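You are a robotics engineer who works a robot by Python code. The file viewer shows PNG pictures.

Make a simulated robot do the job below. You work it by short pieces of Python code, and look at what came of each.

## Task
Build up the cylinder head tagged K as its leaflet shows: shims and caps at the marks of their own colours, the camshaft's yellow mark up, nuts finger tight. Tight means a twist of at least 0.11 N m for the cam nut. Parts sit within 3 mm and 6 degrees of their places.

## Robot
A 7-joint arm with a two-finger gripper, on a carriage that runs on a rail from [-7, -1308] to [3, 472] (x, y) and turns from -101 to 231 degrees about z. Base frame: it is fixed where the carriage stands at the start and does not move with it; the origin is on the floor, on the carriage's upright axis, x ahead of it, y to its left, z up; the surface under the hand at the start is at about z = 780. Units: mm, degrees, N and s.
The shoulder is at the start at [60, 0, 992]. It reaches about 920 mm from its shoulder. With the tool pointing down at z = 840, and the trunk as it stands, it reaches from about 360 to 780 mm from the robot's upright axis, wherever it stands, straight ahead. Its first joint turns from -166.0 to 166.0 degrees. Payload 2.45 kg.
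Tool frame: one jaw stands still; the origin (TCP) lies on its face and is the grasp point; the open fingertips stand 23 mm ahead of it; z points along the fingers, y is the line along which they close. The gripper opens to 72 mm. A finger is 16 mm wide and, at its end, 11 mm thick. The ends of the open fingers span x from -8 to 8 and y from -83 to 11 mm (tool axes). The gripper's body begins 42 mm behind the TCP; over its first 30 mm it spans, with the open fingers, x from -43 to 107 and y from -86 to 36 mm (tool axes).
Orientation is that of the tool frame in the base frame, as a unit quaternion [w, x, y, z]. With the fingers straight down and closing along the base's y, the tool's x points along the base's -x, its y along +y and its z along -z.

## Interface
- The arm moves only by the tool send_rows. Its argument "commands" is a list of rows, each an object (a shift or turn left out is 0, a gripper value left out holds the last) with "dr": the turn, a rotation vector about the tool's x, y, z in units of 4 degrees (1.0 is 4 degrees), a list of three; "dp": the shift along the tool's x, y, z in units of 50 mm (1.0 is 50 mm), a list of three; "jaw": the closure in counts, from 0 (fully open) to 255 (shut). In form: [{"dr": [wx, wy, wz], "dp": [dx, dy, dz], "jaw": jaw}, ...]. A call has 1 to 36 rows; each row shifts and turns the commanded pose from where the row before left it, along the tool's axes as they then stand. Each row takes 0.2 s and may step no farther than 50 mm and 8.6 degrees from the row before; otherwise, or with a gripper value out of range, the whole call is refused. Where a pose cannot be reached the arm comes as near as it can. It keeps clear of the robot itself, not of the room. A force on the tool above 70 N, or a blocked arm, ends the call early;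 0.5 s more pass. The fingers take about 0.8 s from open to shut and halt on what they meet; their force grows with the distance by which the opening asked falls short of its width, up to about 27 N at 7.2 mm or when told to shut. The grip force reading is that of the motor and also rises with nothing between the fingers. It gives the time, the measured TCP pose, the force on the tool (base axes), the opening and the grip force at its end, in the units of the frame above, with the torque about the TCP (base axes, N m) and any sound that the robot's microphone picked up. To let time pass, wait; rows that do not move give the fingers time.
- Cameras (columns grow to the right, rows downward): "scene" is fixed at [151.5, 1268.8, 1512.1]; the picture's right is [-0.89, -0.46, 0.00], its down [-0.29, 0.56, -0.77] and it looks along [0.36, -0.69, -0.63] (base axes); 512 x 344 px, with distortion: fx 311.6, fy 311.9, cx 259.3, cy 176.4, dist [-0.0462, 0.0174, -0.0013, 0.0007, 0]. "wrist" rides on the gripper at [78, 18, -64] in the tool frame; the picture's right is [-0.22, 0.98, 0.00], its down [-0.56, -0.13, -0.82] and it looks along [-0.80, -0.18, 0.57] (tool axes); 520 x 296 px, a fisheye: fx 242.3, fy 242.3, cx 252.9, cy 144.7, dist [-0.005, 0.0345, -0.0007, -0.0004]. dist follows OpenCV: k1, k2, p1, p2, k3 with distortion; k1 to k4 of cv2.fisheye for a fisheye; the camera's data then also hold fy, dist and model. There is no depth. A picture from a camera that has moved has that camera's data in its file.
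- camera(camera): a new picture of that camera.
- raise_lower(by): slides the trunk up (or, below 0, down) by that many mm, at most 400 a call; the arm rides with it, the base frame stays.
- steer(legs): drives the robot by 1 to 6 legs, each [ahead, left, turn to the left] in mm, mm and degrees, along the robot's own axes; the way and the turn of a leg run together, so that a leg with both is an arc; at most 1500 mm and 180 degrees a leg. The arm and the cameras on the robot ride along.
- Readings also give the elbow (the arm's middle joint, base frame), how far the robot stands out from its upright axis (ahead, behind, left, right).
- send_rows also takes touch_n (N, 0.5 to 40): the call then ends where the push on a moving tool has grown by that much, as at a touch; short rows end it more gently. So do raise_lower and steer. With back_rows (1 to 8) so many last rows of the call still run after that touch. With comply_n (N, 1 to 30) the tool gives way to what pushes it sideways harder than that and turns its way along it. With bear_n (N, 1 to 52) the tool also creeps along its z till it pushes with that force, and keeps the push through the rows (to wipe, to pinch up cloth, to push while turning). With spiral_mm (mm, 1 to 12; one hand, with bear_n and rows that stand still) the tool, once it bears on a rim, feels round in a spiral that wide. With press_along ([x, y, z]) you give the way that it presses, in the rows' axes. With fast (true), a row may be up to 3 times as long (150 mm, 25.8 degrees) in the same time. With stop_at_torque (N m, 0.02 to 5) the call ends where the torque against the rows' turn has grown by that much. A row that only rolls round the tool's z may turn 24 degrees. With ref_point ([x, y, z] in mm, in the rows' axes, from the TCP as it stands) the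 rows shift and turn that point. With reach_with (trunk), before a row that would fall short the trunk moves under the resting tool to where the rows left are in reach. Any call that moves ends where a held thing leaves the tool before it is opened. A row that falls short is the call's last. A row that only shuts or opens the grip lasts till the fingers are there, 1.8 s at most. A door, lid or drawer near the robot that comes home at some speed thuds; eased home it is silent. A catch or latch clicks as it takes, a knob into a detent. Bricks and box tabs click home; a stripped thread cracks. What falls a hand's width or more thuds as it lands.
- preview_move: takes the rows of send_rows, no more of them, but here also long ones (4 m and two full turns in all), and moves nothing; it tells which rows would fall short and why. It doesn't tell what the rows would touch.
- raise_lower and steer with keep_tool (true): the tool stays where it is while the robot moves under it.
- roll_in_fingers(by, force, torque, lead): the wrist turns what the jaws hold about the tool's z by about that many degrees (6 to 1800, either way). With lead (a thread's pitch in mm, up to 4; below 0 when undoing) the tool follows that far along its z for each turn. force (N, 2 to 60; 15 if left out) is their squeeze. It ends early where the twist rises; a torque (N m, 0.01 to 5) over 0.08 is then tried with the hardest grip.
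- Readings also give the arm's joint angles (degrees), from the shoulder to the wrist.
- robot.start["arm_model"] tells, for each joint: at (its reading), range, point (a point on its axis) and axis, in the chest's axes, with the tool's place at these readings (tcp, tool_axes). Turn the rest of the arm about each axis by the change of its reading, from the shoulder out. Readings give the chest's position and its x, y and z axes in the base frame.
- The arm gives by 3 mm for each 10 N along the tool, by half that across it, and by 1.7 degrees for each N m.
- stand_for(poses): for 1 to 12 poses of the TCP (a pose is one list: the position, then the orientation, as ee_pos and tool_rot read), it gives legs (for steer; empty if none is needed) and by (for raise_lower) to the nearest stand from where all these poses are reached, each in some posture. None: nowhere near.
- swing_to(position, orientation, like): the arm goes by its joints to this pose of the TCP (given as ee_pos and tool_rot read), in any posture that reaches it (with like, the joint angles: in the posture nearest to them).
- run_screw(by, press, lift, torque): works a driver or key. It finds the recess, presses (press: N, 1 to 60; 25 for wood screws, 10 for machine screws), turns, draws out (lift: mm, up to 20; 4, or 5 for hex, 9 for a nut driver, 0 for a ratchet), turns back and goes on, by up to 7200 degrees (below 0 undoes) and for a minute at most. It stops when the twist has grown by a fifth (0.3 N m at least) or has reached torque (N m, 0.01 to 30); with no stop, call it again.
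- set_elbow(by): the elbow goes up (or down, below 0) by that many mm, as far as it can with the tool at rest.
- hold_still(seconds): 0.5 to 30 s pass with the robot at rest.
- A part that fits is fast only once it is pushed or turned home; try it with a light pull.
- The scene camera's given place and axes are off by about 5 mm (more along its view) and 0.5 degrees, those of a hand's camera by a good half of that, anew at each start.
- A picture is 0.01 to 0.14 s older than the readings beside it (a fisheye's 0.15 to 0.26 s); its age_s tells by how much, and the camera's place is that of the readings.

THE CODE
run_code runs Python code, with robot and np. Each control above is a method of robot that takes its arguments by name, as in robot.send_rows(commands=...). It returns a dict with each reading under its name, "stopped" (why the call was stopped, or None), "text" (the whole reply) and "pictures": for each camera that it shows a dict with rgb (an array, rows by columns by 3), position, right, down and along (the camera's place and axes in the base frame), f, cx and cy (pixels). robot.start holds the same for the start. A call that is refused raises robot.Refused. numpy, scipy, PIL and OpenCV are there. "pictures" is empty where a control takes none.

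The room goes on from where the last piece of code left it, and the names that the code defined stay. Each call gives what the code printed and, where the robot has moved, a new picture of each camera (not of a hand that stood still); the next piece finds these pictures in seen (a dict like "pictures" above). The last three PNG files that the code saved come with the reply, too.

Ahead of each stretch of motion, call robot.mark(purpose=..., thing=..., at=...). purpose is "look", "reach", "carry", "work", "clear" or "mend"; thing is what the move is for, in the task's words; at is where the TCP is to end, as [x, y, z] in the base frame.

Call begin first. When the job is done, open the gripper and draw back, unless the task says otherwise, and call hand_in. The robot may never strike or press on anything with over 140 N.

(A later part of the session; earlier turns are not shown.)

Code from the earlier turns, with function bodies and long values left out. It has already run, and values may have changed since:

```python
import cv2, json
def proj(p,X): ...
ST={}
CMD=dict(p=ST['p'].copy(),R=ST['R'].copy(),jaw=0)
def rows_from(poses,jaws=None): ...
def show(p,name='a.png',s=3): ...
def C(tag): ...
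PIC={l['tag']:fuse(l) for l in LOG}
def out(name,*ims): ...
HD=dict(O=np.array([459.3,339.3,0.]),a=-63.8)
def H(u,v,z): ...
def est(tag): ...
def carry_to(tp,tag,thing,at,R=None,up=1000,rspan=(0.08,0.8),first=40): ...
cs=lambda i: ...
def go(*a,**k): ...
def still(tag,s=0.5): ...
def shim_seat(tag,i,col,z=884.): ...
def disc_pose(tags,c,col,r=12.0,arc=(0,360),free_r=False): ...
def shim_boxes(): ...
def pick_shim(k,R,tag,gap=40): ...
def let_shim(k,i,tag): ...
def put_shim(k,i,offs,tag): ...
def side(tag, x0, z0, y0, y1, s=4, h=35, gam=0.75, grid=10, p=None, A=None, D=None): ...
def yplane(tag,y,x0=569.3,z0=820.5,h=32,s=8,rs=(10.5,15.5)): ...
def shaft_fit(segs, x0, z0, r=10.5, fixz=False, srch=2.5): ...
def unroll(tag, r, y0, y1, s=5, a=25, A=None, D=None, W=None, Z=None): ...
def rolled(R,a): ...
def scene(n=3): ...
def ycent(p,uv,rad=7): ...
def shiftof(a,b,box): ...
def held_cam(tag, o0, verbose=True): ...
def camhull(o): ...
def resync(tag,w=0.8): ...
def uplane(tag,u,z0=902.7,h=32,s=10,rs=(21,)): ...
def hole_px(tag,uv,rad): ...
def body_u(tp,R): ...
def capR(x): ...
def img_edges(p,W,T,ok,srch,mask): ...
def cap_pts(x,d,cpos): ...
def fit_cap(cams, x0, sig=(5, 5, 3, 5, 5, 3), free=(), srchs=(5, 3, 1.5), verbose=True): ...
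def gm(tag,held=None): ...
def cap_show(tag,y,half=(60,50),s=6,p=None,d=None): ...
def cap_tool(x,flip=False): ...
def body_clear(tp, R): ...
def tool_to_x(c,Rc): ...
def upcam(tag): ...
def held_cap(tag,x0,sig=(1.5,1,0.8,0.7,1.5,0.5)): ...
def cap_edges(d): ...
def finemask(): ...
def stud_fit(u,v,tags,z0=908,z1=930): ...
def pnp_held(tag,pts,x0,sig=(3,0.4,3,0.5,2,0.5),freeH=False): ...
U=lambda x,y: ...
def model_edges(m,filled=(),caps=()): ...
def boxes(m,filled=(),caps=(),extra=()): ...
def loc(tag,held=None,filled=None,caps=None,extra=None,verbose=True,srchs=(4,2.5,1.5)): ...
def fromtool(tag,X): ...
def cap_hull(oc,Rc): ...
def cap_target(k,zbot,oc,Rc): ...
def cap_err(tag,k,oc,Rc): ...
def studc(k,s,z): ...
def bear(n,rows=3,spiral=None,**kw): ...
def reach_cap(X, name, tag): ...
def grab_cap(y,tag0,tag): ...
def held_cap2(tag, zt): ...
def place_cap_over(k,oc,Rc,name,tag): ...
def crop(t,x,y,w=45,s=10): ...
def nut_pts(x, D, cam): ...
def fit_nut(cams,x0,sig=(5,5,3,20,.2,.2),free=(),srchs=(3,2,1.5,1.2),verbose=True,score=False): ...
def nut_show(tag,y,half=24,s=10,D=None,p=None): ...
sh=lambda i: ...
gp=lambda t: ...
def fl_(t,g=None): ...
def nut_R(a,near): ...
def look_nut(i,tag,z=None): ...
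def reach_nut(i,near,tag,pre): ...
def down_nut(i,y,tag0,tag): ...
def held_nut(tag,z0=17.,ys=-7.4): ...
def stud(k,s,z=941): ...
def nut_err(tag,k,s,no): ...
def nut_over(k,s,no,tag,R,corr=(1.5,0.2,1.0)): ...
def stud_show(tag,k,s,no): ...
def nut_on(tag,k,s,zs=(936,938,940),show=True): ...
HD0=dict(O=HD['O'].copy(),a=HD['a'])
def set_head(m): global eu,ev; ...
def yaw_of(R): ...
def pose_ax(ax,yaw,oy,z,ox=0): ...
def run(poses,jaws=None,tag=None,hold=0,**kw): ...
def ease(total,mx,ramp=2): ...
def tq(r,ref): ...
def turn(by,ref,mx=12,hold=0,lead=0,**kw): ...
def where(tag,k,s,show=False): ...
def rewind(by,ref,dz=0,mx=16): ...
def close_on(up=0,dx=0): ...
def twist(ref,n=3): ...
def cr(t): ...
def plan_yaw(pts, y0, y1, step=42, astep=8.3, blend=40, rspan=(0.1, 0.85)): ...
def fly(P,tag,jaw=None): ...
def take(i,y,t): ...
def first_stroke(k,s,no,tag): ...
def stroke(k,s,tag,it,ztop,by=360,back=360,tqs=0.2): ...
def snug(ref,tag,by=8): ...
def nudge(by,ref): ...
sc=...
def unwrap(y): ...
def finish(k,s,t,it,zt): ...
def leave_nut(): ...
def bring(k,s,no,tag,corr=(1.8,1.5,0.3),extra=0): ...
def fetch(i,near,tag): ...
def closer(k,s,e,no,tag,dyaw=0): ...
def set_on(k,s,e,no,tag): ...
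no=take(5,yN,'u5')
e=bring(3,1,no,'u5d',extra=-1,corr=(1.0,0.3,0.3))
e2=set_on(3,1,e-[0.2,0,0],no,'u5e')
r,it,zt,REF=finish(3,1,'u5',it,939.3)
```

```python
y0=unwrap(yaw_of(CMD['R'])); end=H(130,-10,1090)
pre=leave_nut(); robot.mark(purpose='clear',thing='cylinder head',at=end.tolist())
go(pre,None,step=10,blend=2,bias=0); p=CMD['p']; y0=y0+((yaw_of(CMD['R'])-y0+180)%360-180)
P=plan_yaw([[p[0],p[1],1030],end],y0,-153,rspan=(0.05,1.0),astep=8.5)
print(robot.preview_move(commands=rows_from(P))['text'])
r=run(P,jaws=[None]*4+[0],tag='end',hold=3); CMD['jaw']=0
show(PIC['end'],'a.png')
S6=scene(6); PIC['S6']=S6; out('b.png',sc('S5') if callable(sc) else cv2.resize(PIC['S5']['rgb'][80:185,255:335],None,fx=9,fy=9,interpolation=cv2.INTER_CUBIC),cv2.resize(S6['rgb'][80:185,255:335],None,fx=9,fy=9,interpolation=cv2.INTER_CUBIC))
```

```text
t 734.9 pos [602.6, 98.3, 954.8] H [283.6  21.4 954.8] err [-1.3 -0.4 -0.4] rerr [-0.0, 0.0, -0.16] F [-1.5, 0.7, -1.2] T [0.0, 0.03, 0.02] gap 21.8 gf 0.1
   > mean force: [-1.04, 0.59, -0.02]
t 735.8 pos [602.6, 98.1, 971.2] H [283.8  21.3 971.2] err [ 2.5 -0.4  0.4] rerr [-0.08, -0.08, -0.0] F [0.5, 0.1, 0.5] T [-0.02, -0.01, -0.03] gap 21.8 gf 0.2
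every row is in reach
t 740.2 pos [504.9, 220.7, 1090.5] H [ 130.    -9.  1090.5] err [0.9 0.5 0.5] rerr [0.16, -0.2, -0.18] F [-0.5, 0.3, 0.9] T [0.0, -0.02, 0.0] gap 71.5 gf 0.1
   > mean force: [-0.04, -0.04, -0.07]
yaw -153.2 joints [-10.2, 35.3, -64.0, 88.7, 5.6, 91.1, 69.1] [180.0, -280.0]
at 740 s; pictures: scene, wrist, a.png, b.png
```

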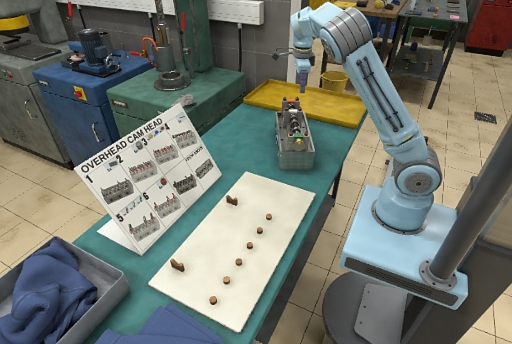

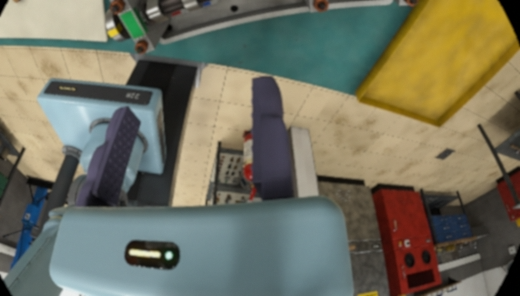

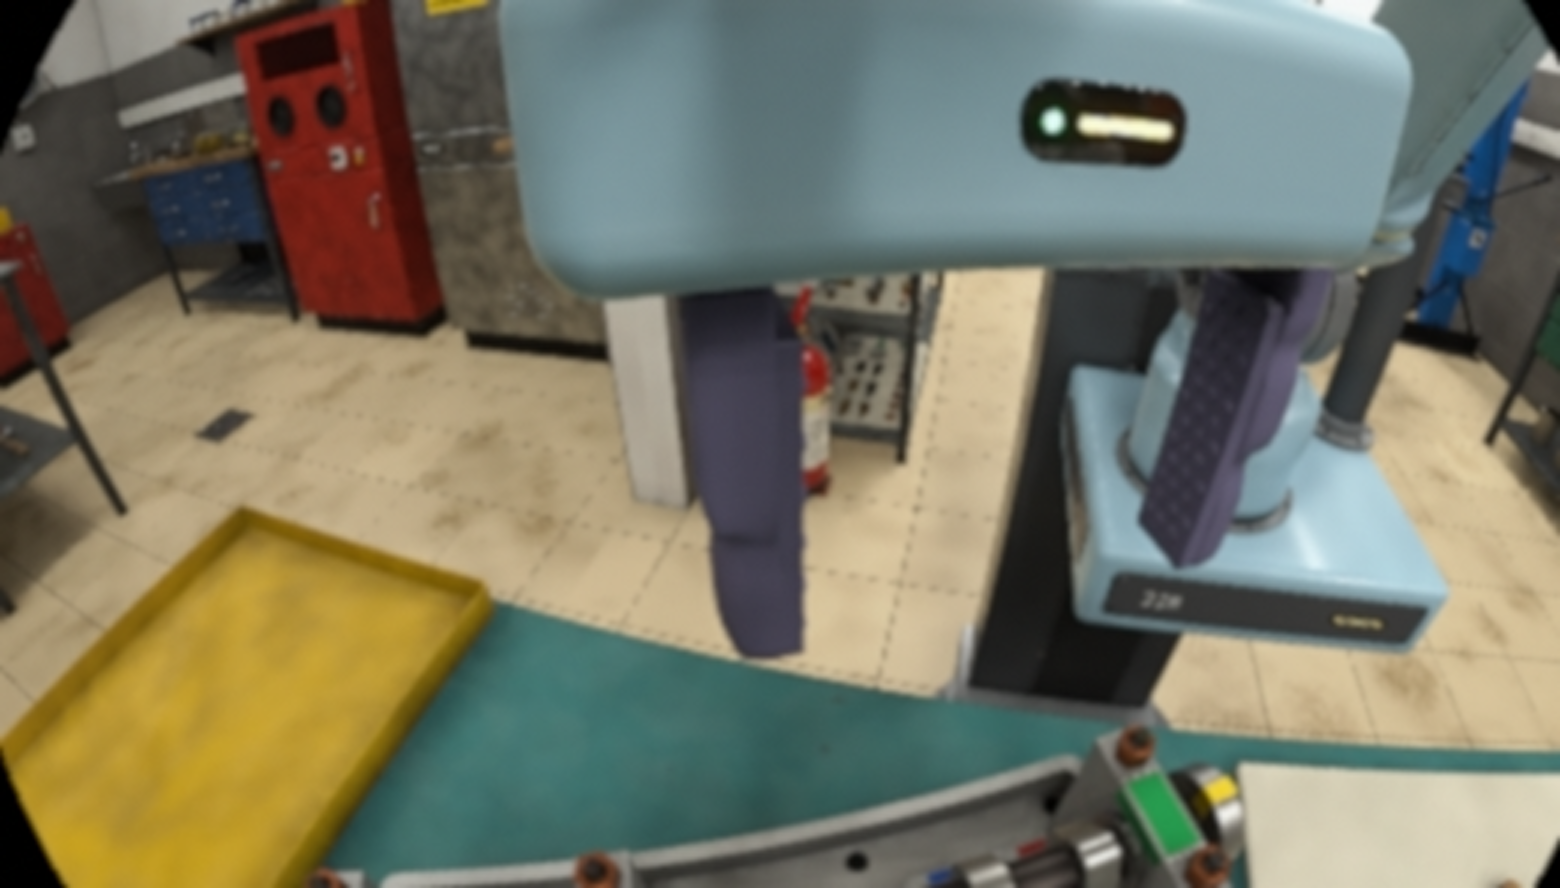

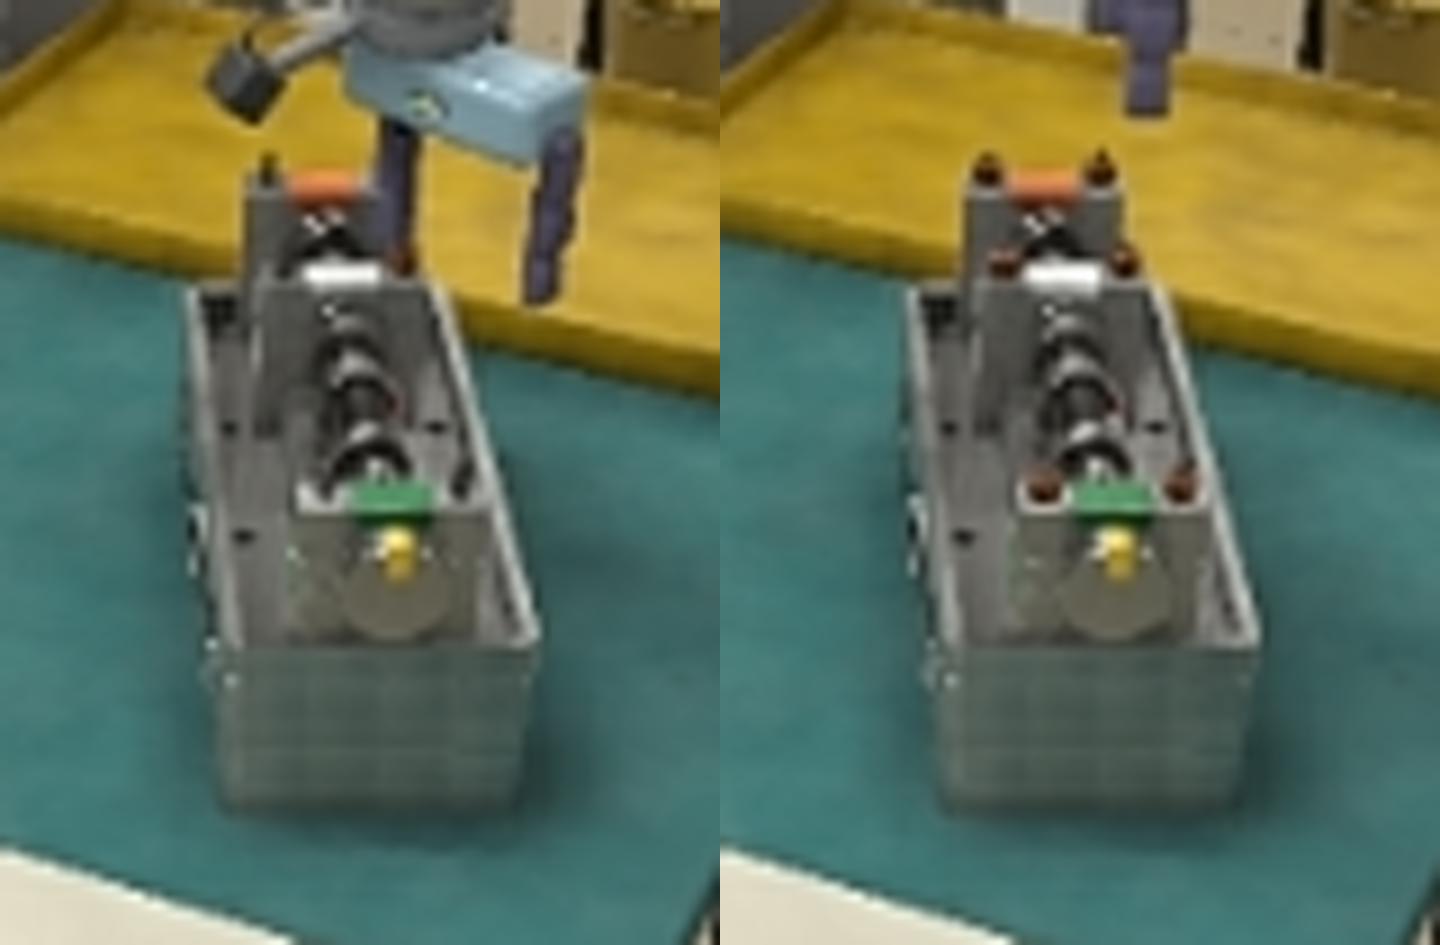

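```python
def warp(tag,f,A,B):
    p=C(tag); X=np.array([[f(a,b) for a in A] for b in B]); uv=proj(p,X.reshape(-1,3)).reshape(len(B),len(A),2).astype(np.float32)
    return cv2.remap(p['rgb'],uv[...,0],uv[...,1],cv2.INTER_CUBIC)
loc('end')
A=np.arange(-40,40,0.25); B=np.arange(-45,15,0.25); ims=[]
for t in ('u3d','u3f','u3gb','end'):
    im=warp(t,lambda v,u:H(u,v,924.5),A,B); f=im.astype(float)
    m=(f[...,0]>120)&(f[...,1]>90)&(f[...,2]<0.55*f[...,1])&(f[...,0]<1.5*f[...,1]); m[B>-24]=False; m[B<-33]=False; m[:,np.abs(A)>15]=False
    v=A[np.where(m)[1]]; print(t,'mark centre v %.2f'%v.mean(),'-> %.1f deg'%np.degrees(v.mean()/21.5),m.sum())
    im=im.copy(); im[:,160]=(255,0,255); ims.append(im)
out('a.png',*ims)
show(PIC['u0i'],'b.png')
O_=HD['O'].copy();a_=HD['a']; HD.update(O=HD0['O'],a=HD0['a'])
tg=[warp(t,lambda u,z:H(u,-65.5,z),np.arange(40,200,0.4),np.arange(868,778,-0.4)) for t in ('gr6','gr5','gr4')]
HD.update(O=O_,a=a_); out('c.png',*tg)
```

```text
end n 48 med 0.08 d [0.06, -1.53, 0.08, -0.05, -0.0, 0.02] sd [0.55, 0.46, 0.68] tcp [ 131.4   -8.9 1090.5]
u3d mark centre v 0.31 -> 0.8 deg 1117
u3f mark centre v 0.23 -> 0.6 deg 1141
u3gb mark centre v 0.34 -> 0.9 deg 1115
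end mark centre v -0.05 -> -0.1 deg 1176
at 740 s; pictures: a.png, b.png, c.png
```

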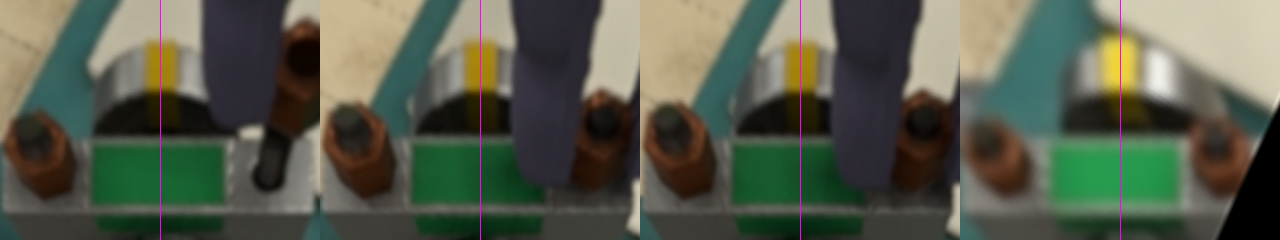

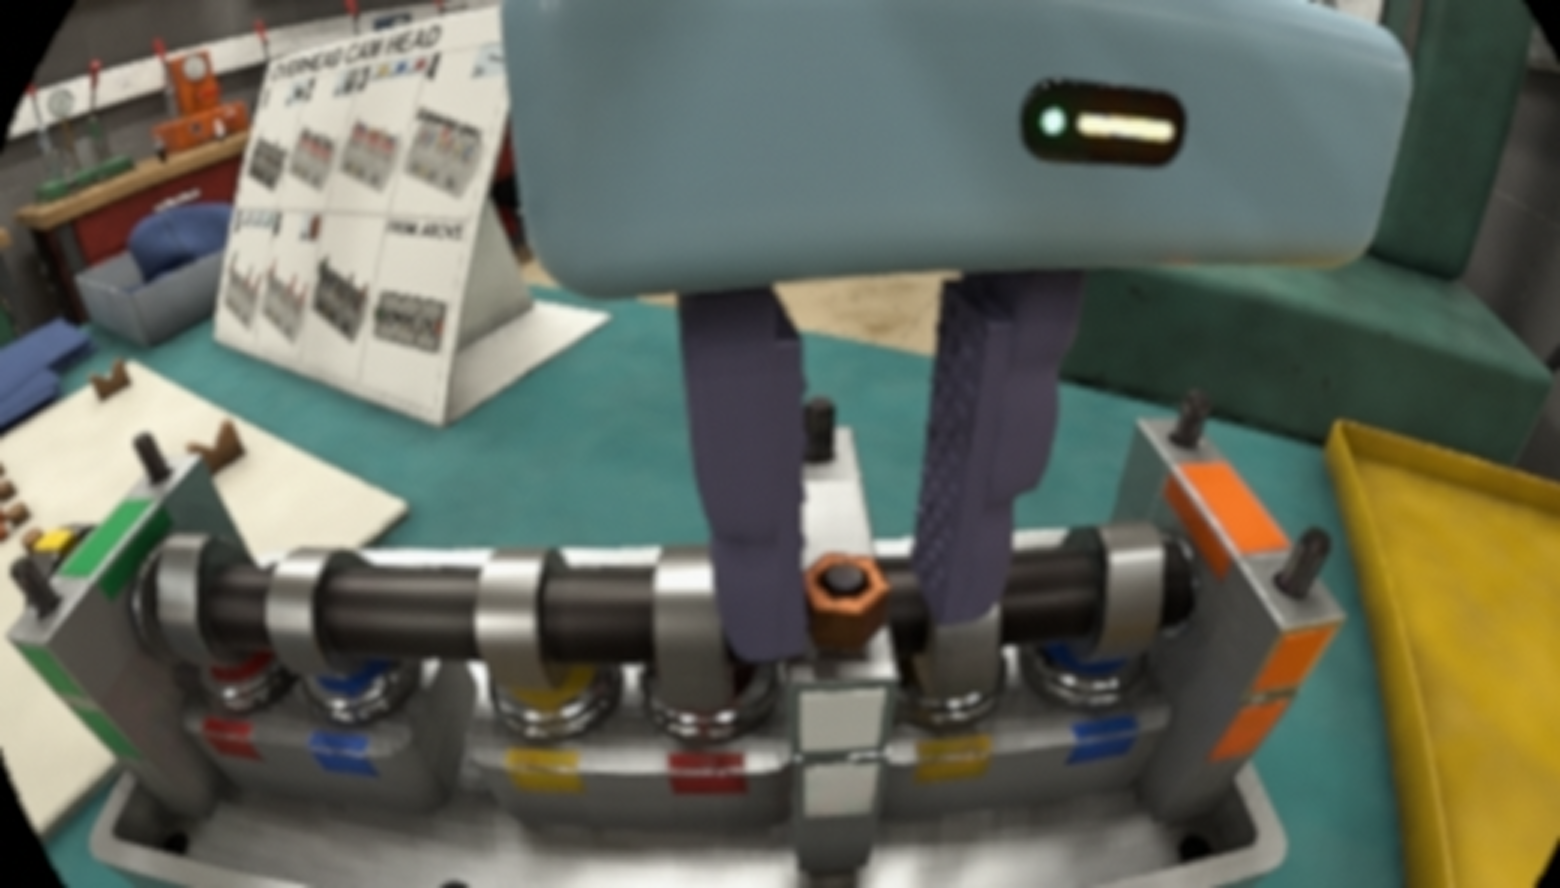

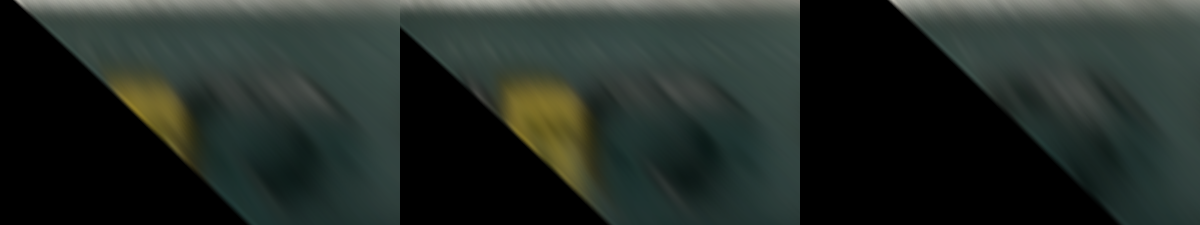

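Request:
hand_in()

```text
Handed in.
```

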